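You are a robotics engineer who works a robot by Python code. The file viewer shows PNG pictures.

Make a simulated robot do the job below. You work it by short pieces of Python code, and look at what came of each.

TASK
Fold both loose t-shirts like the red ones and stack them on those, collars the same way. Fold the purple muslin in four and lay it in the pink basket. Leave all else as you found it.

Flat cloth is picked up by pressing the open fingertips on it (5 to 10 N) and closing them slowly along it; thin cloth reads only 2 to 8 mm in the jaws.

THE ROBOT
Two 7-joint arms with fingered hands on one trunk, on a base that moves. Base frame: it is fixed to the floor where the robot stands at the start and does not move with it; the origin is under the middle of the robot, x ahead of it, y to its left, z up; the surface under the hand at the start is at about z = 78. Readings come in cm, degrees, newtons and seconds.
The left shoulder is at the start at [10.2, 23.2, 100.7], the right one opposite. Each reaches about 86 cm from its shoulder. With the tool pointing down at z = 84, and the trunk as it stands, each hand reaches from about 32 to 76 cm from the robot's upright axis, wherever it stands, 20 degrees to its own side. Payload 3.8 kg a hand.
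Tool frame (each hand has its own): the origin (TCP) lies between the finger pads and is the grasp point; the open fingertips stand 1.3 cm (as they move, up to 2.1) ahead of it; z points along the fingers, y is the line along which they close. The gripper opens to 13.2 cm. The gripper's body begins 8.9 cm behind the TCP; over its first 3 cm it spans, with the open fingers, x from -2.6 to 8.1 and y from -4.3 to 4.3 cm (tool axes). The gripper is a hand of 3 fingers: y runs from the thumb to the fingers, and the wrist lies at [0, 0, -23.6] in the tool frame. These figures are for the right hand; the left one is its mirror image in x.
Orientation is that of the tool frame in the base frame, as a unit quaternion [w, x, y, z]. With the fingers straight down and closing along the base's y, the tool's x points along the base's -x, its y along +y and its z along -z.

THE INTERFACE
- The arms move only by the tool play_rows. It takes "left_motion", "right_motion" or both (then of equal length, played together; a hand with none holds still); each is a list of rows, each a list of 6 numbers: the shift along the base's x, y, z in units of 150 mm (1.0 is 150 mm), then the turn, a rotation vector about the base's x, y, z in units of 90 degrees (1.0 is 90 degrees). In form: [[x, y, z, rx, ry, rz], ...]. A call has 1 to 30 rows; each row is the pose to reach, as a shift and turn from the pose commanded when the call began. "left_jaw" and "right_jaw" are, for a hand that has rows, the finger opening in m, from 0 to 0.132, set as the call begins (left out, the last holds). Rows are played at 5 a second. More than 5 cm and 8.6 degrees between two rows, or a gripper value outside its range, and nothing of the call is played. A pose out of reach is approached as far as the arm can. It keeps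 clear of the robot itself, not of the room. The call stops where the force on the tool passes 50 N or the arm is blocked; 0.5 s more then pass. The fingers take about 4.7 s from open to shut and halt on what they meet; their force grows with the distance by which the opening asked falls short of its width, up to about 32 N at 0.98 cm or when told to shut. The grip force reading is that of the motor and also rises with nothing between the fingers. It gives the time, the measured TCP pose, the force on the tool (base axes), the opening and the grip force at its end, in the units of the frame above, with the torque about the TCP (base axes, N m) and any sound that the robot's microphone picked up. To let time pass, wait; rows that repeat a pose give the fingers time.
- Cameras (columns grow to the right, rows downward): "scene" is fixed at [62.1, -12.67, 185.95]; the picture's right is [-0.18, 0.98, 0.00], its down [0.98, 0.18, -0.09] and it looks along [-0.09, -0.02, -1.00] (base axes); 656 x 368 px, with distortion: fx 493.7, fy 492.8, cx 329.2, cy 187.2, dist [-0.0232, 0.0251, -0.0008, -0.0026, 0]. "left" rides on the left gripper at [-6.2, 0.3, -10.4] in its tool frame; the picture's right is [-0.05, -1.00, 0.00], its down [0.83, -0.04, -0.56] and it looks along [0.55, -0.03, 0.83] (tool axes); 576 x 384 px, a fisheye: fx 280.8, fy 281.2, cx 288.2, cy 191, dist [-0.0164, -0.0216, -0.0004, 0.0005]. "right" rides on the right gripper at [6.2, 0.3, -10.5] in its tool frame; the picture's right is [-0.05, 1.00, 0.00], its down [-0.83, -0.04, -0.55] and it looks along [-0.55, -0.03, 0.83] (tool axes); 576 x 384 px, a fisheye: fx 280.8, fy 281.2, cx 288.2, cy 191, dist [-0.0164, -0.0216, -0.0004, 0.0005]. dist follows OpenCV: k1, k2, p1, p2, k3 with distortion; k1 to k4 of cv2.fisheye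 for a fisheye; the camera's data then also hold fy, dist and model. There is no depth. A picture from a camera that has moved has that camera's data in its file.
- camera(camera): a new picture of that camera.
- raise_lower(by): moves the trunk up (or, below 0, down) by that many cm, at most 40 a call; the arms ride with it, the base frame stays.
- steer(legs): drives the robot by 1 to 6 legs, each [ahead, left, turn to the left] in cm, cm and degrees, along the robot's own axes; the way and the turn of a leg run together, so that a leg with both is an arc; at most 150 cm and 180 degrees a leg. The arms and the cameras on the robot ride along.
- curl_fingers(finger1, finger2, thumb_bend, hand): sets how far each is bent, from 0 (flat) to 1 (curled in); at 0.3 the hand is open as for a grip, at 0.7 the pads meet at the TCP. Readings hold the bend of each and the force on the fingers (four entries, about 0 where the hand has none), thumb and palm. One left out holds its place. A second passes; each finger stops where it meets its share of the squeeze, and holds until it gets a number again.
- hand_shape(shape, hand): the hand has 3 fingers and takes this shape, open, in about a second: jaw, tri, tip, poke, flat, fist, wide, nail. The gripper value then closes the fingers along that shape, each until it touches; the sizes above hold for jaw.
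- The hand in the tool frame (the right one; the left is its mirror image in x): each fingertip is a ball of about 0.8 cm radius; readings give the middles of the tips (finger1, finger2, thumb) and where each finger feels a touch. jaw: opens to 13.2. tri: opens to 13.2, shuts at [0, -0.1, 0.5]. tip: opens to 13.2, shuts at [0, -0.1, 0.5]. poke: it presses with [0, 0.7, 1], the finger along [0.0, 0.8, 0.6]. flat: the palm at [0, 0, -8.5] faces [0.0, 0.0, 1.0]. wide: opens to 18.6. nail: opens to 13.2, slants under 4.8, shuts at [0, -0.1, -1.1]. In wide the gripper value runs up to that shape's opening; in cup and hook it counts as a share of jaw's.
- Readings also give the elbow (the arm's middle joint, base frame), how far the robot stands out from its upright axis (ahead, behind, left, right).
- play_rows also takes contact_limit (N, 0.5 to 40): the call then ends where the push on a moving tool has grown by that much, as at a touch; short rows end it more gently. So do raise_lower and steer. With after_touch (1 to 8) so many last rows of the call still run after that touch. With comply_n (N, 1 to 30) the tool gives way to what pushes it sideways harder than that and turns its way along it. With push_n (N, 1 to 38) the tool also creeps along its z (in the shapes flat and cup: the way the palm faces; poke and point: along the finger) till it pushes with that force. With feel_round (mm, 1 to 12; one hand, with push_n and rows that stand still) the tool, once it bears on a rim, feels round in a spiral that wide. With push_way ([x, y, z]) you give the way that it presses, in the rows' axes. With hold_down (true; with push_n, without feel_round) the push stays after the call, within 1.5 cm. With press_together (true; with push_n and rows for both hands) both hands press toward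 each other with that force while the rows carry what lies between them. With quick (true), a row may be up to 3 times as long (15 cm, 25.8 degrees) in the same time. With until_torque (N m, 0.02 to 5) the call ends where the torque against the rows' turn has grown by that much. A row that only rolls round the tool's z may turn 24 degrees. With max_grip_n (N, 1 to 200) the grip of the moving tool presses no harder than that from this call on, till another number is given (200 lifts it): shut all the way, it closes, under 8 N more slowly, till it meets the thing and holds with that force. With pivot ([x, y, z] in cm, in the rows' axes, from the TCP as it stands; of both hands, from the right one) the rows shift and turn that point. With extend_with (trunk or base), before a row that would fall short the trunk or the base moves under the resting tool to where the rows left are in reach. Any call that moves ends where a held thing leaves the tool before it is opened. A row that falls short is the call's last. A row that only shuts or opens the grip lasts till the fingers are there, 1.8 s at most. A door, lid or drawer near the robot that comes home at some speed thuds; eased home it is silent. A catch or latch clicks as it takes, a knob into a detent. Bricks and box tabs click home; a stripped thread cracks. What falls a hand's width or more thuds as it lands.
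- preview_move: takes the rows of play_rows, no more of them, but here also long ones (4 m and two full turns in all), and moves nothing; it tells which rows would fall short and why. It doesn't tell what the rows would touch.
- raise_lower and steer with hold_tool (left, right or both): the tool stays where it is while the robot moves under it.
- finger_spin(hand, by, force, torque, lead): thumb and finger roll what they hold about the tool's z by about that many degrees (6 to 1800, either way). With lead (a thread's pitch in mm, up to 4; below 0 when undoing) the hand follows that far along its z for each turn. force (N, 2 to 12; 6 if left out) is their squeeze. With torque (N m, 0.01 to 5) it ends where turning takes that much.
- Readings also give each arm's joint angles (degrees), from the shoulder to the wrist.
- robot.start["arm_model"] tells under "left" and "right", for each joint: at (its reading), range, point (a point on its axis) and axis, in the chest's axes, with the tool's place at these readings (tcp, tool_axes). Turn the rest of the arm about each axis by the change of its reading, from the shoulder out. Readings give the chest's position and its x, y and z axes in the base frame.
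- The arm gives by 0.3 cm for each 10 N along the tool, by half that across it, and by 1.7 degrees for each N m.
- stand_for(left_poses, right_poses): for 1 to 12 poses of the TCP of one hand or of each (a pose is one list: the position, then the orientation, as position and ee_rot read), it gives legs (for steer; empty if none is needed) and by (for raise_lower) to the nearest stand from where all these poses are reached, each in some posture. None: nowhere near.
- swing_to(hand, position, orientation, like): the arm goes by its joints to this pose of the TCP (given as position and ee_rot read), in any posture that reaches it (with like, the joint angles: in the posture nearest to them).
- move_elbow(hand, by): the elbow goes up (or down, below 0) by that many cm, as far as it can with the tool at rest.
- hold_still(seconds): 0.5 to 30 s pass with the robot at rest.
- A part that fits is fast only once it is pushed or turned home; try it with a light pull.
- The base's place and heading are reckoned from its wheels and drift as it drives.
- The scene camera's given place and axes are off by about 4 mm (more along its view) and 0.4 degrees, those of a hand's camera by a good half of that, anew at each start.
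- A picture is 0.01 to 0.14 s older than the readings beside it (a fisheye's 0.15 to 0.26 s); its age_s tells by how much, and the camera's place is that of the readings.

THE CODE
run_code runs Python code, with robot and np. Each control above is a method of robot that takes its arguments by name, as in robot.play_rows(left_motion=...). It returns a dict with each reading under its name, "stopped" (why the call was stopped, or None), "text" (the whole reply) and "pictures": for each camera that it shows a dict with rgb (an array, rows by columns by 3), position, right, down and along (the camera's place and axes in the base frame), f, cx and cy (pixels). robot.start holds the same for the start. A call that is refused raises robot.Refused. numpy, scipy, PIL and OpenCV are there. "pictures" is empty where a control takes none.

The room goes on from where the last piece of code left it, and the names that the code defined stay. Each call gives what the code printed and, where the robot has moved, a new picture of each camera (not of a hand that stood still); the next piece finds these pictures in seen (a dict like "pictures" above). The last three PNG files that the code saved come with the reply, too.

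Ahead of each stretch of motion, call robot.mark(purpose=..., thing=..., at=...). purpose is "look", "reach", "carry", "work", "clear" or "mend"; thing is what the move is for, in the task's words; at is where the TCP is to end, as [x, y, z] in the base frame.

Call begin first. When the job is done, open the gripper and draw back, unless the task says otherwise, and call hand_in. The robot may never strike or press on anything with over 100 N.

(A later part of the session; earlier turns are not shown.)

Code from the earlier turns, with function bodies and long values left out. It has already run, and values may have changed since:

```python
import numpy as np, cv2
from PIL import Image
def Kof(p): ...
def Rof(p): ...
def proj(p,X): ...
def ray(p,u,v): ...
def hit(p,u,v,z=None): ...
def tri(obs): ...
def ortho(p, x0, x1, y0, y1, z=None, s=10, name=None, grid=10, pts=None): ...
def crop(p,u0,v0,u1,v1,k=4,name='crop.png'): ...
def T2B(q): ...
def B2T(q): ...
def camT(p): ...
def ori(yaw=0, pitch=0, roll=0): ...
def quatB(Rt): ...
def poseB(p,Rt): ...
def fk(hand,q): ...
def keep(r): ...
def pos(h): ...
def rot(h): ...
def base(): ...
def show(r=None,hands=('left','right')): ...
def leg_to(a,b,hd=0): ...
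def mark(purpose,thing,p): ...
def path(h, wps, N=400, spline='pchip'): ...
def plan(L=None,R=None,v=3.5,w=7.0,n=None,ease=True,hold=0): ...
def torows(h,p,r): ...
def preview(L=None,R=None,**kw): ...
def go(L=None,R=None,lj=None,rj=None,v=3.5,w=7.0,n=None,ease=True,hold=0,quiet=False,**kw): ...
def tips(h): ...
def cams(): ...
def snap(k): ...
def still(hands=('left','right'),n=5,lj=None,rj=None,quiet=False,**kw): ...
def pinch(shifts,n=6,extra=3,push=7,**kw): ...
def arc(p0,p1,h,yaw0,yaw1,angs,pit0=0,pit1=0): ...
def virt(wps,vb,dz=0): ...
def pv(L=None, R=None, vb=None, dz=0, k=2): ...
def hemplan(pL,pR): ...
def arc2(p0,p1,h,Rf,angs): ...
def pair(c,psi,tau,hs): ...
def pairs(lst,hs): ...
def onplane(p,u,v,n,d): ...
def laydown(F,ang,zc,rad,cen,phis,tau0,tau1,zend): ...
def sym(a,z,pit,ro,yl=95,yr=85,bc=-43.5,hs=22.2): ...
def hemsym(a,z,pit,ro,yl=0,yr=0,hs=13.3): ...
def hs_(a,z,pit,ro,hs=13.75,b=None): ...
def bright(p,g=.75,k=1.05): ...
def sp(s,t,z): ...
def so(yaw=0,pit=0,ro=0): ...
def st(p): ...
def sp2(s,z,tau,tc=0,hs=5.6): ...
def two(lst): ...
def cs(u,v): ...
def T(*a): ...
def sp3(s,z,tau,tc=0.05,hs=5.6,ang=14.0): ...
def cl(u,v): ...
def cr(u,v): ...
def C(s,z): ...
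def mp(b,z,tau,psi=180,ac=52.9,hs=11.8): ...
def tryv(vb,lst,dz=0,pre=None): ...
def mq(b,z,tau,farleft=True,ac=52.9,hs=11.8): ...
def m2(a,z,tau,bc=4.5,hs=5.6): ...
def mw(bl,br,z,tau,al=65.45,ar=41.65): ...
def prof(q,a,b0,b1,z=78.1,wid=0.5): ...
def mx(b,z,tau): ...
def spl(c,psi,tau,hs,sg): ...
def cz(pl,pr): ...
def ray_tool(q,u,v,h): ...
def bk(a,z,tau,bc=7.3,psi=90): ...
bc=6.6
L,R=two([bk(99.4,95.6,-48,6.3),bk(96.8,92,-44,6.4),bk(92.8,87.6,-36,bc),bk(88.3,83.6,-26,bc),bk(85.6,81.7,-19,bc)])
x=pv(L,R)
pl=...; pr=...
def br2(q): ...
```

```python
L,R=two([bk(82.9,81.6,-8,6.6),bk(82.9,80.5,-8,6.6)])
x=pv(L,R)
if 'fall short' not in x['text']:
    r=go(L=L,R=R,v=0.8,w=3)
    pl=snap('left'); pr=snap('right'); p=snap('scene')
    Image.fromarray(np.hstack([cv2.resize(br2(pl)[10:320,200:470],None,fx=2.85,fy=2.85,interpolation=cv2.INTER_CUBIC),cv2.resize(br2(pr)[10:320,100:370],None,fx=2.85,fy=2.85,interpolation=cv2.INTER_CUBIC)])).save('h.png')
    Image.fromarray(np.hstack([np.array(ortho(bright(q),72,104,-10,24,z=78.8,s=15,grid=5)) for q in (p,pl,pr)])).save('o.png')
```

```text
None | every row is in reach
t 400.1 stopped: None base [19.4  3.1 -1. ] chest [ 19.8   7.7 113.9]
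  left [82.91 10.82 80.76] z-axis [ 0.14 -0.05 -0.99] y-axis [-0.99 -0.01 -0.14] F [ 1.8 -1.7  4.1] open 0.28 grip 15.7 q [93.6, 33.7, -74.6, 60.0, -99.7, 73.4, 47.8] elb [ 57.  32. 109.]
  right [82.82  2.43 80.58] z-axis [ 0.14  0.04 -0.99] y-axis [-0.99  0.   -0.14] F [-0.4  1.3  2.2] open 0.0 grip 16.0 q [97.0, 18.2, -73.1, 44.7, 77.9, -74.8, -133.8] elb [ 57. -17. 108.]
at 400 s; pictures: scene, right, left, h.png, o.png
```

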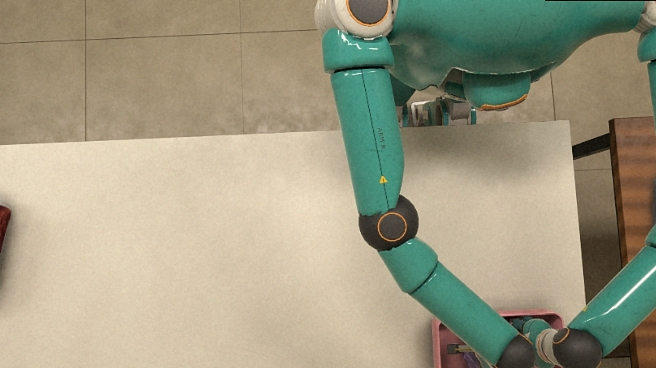

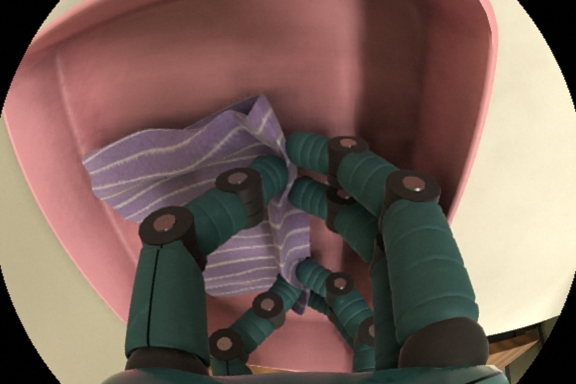

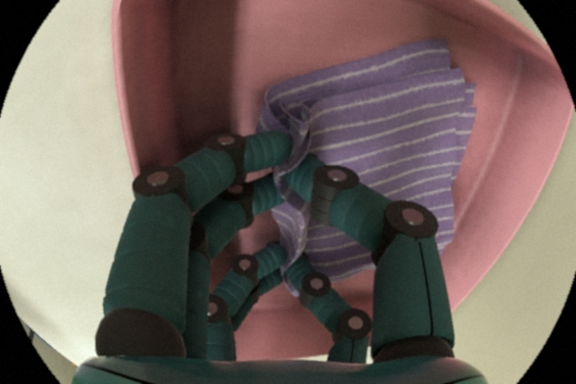

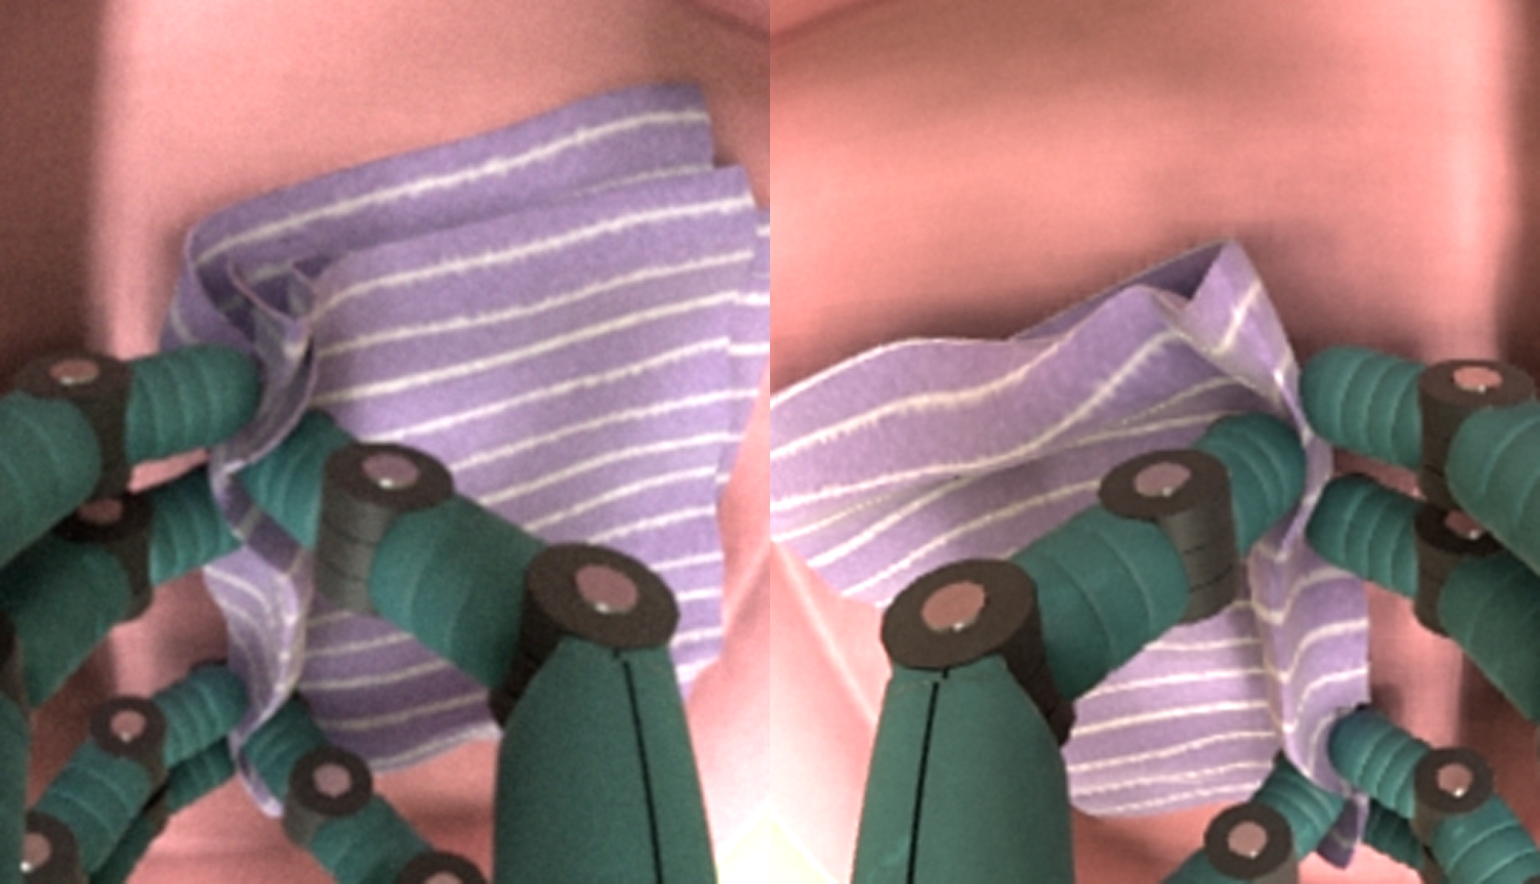

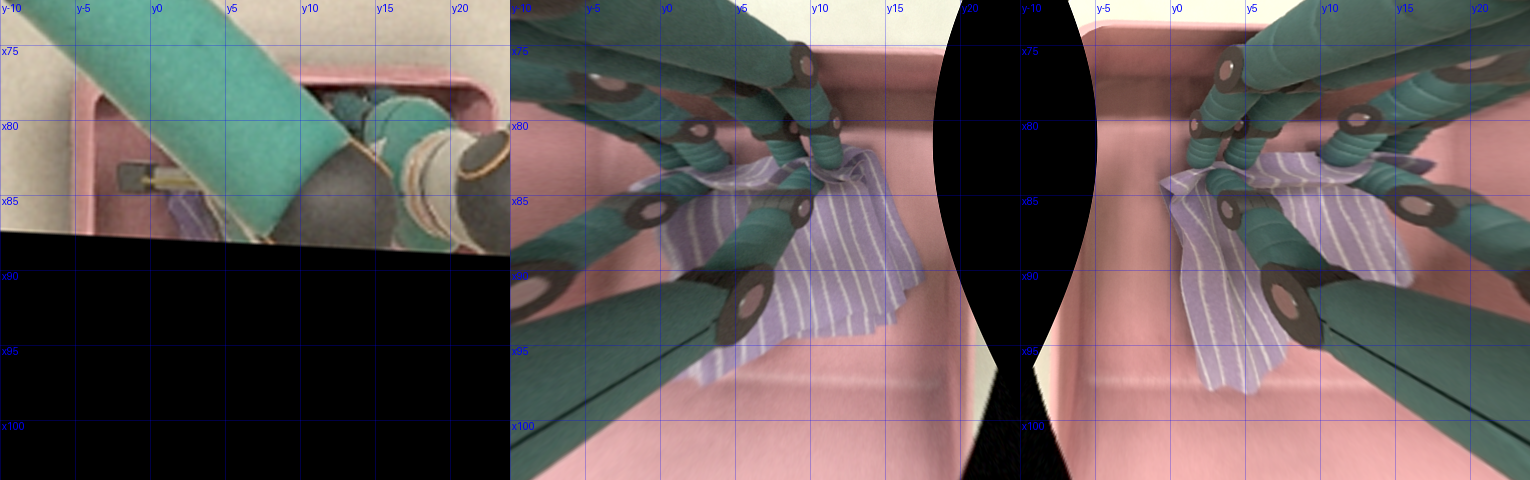

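```python
mark('clear','purple muslin',[80,11,95])
L,R=two([bk(83.6,81.4,-9,6.6),bk(83.7,81.9,-12,6.6)]); r=go(L=L,R=R,lj=2.3,rj=2.3,n=5,quiet=True)
L,R=two([bk(83.2,84.5,-14,6.6),bk(82.5,89,-16,6.6),bk(80,95,-18,6.6)]); r=go(L=L,R=R,v=2.0)
pl=snap('left'); pr=snap('right'); p=snap('scene')
Image.fromarray(np.hstack([np.array(ortho(bright(q),72,104,-10,24,z=78.8,s=15,grid=5)) for q in (p,pl,pr)])).save('o.png')
Image.fromarray(np.hstack([cv2.resize(br2(pl)[0:280,200:470],None,fx=2.85,fy=2.85,interpolation=cv2.INTER_CUBIC),cv2.resize(br2(pr)[0:280,100:370],None,fx=2.85,fy=2.85,interpolation=cv2.INTER_CUBIC)])).save('h.png')
```

```text
t 404.2 stopped: None base [19.4  3.1 -1. ] chest [ 19.8   7.8 114. ]
  left [80.06 10.9  94.99] z-axis [ 0.31 -0.05 -0.95] y-axis [-0.95 -0.01 -0.31] F [ 0.3  0.2 -0.7] open 2.27 grip 0.1 q [103.2, 47.4, -72.4, 86.9, -101.6, 80.4, 63.9] elb [ 57.  37. 117.]
  right [80.02  2.38 95.05] z-axis [ 0.31  0.04 -0.95] y-axis [-0.95 -0.   -0.31] F [-0.3 -0.   0.3] open 2.27 grip 0.1 q [106.0, 33.7, -71.5, 76.7, 76.1, -82.5, -115.1] elb [ 57. -24. 116.]
at 404 s; pictures: scene, right, left, o.png, h.png
```

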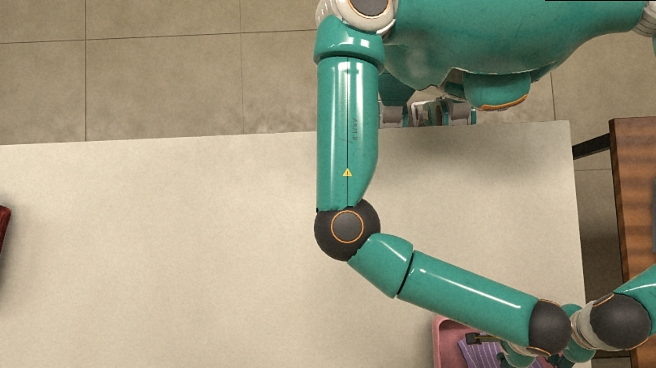

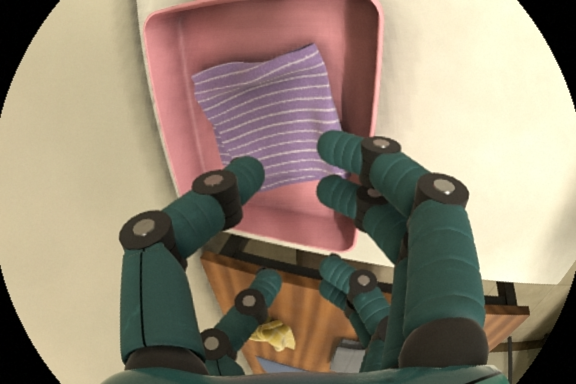

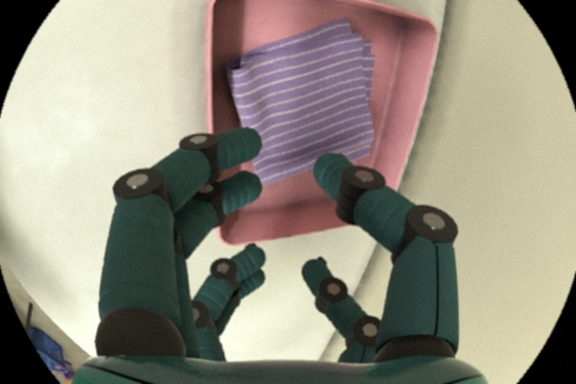

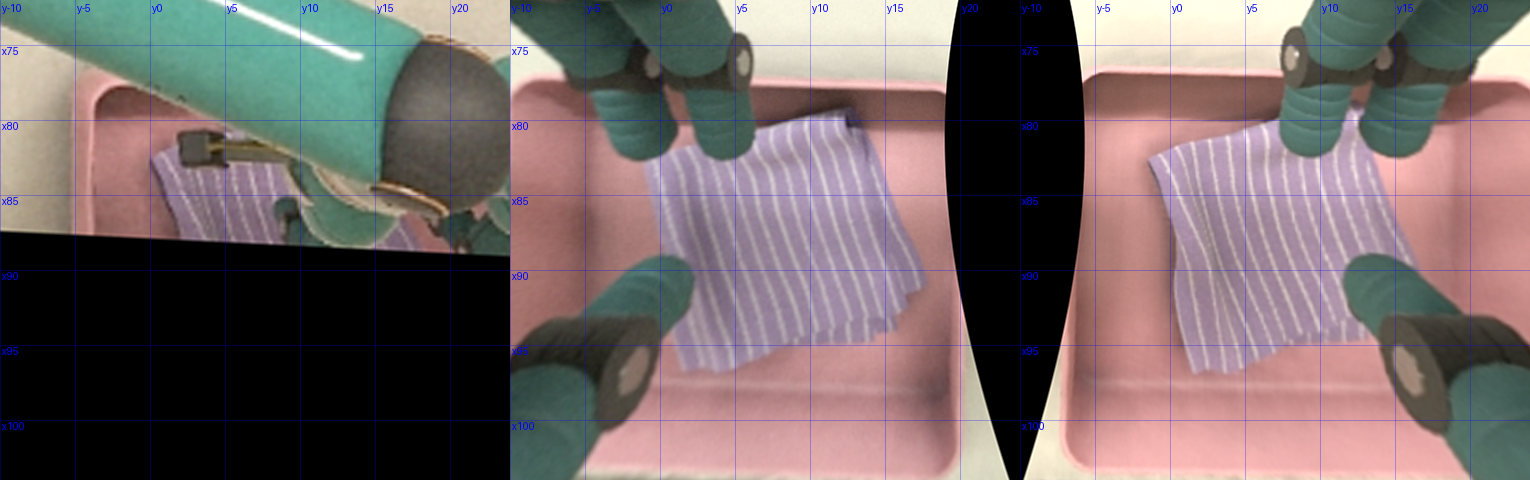

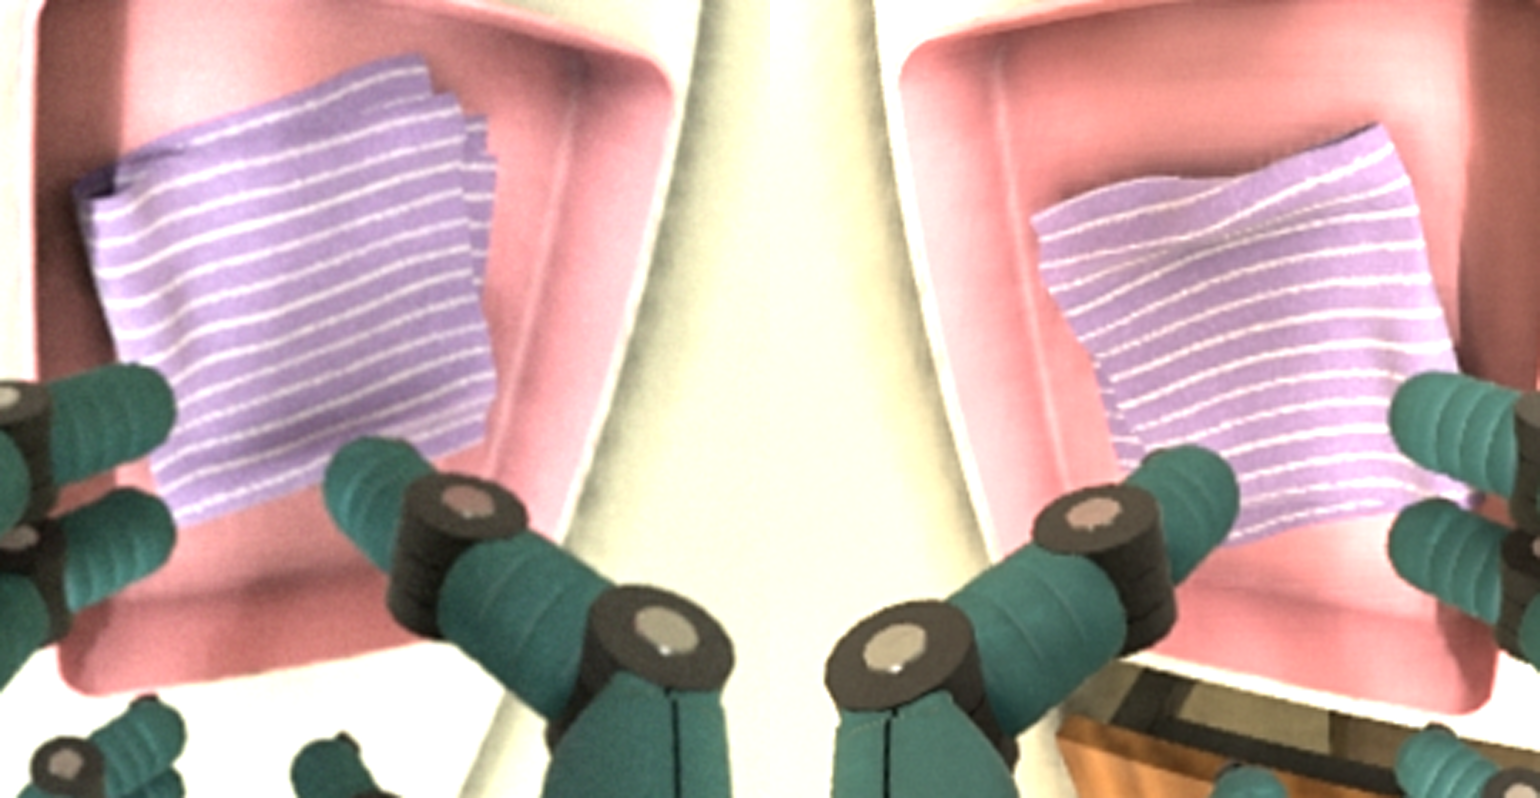

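```python
ims=[ortho(bright(q),76,100,-5,21,z=78.6,s=29,grid=5) for q in (pl,pr)]
Image.fromarray(np.hstack([np.array(i) for i in ims])).save('o.png')
Image.fromarray(cv2.resize(br2(pl)[5:115,300:410],None,fx=8,fy=8,interpolation=cv2.INTER_CUBIC)).save('h.png')
for nm,uv in [('c1',(349,19)),('c2',(360,33)),('c3',(370,41)),('c4',(374,55)),('pleat L',(226,66))]:
    print(nm,hit(pl,*uv,78.6))
```

```text
c1 [91.25383776 17.75514624 78.6       ]
c2 [92.73173702 16.39780443 78.6       ]
c3 [94.10060832 15.66655403 78.6       ]
c4 [94.87095864 14.1318387  78.6       ]
pleat L [79.23298582 12.63220404 78.6       ]
at 404 s; pictures: o.png, h.png
```

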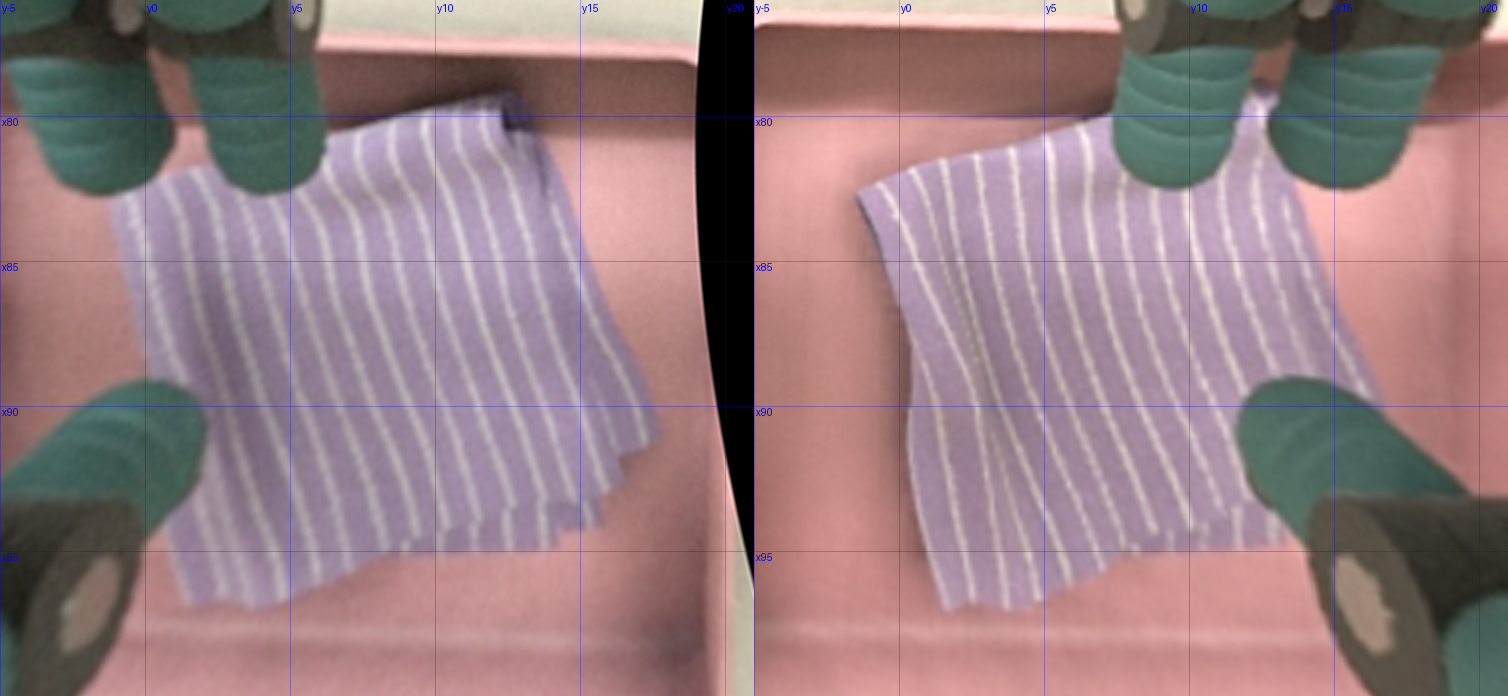

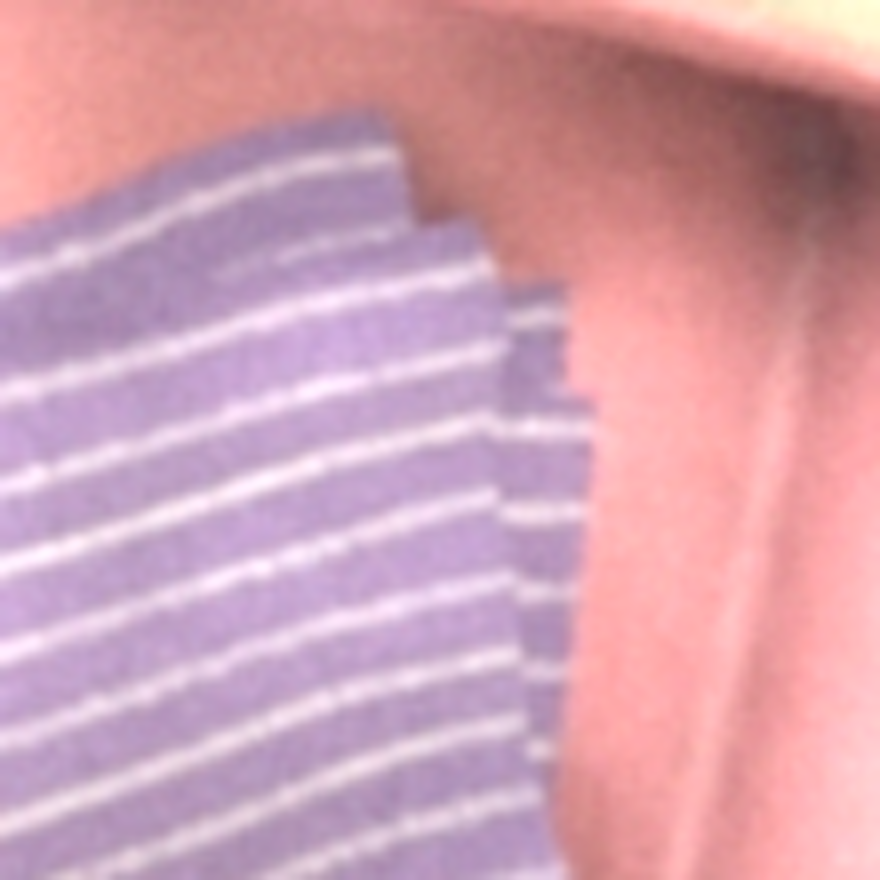

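```python
mark('clear','purple muslin',[55,16,102])
L,R=two([spl([68,3.5,102],90,-12,12,0)])
x=pv(L,R)
if 'fall short' not in x['text']:
    r=go(L=L,R=R,lj=9,rj=9,v=2.5)
    r=keep(robot.steer(legs=[[-16,0,0]])); show()
pl=snap('left'); pr=snap('right'); p=snap('scene')
p0=camT(robot.start['pictures']['scene'])
i0=np.array(ortho(bright(p0),30,90,-100,40,z=78.1,s=9,grid=10)); i1=np.array(ortho(bright(p),30,90,-100,40,z=78.1,s=9,grid=10))
Image.fromarray(np.vstack([i0,i1])).save('o.png')
```

```text
None | every row is in reach
t 406.7 stopped: None base [19.4  3.1 -1. ] chest [ 19.9   7.8 113.8]
  left [ 67.96  15.45 102.02] z-axis [ 0.21 -0.   -0.98] y-axis [-0.98  0.   -0.21] F [ 0.1  0.1 -0.4] open 8.86 grip 0.1 q [108.3, 62.1, -67.5, 111.5, -87.9, 92.1, 74.6] elb [ 53.  43. 122.]
  right [ 68.03  -8.51 101.91] z-axis [ 0.22 -0.   -0.98] y-axis [-0.98  0.   -0.22] F [-0.1 -0.1 -0.2] open 8.75 grip 0.1 q [106.8, 57.8, -64.8, 109.5, 90.0, -94.3, -105.3] elb [ 53. -36. 121.]
t 408.4 stopped: None base [ 3.4  3.4 -0.9] chest [  4.2   4.4 113.8]
  left [ 51.91  15.57 102.05] z-axis [ 0.21 -0.   -0.98] y-axis [-0.98  0.01 -0.21] F [-0.1  0.4 -0.2] open 8.86 grip 0.1 q [108.3, 62.1, -67.5, 111.5, -87.9, 92.1, 74.5] elb [ 37.  44. 122.]
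  right [ 51.87  -8.36 101.99] z-axis [ 0.22 -0.   -0.98] y-axis [-0.98  0.   -0.22] F [-0.4  0.1  0.3] open 8.75 grip 0.0 q [106.9, 57.8, -64.7, 109.5, 90.1, -94.4, -105.3] elb [ 37. -36. 121.]
at 408 s; pictures: scene, right, left, o.png
```

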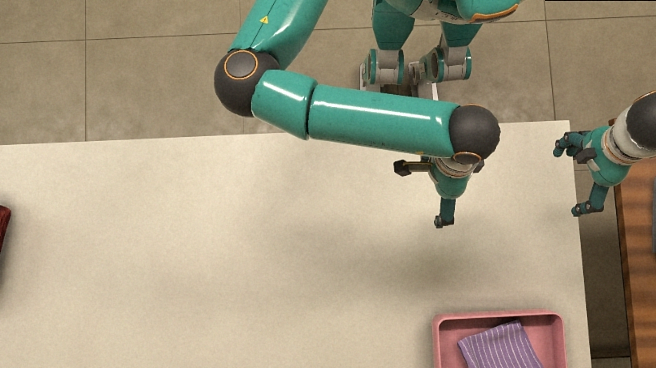

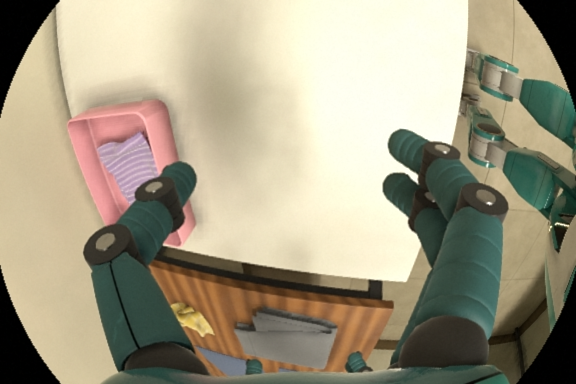

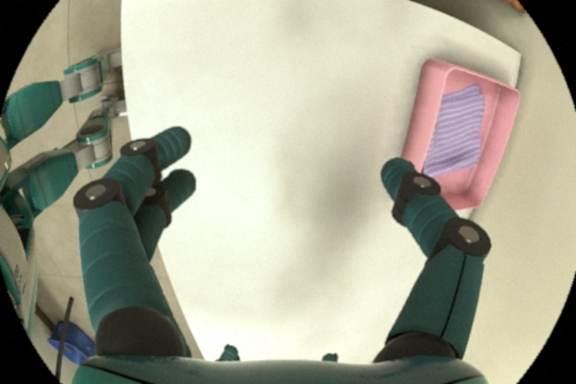

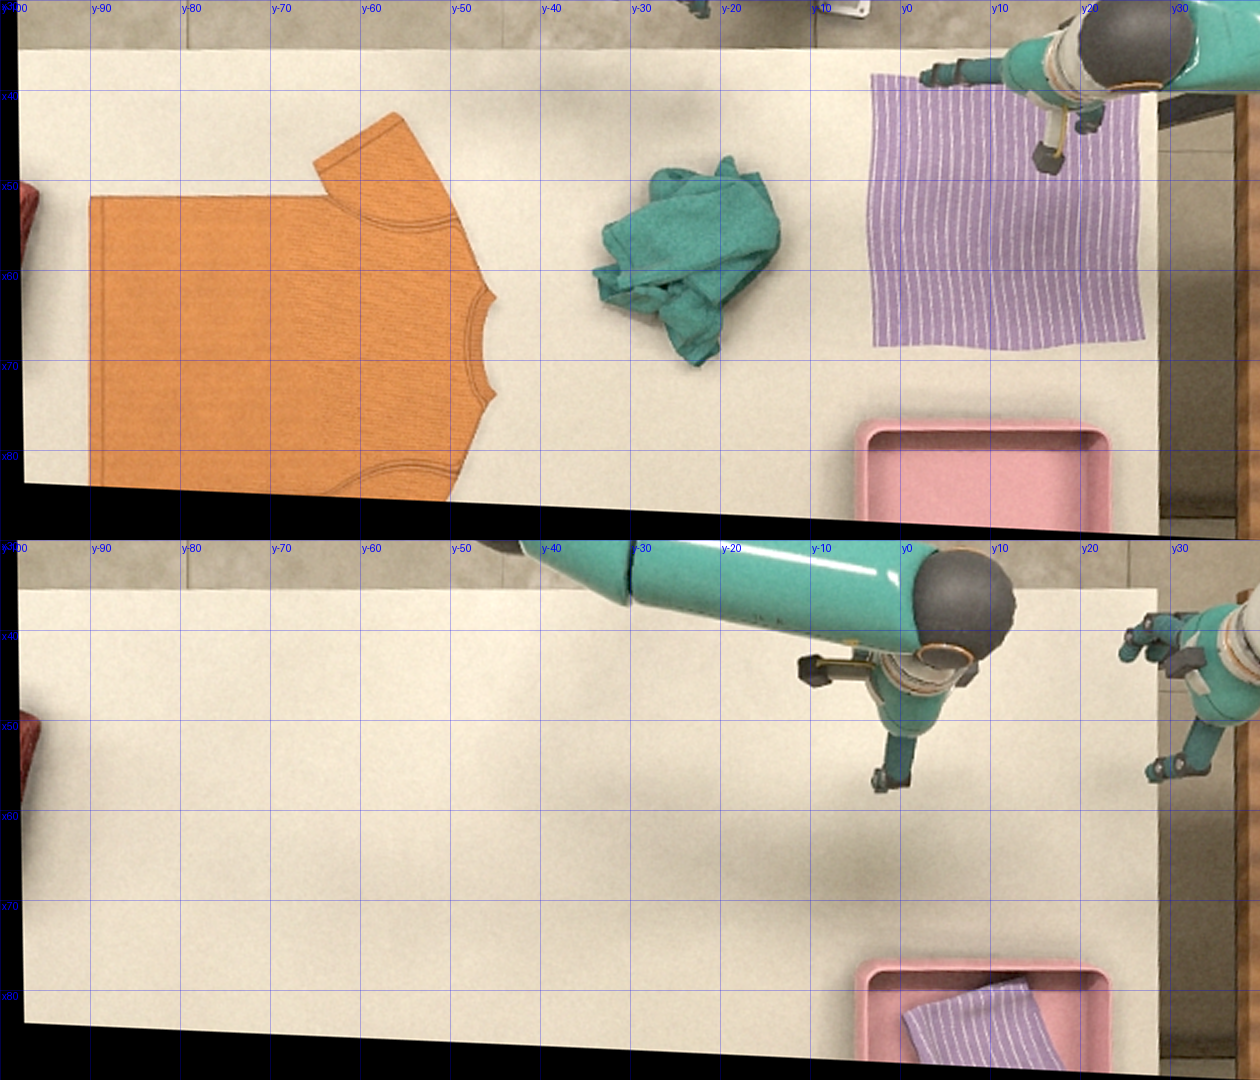

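Request:
hand_in()

```text
Handed in.
```

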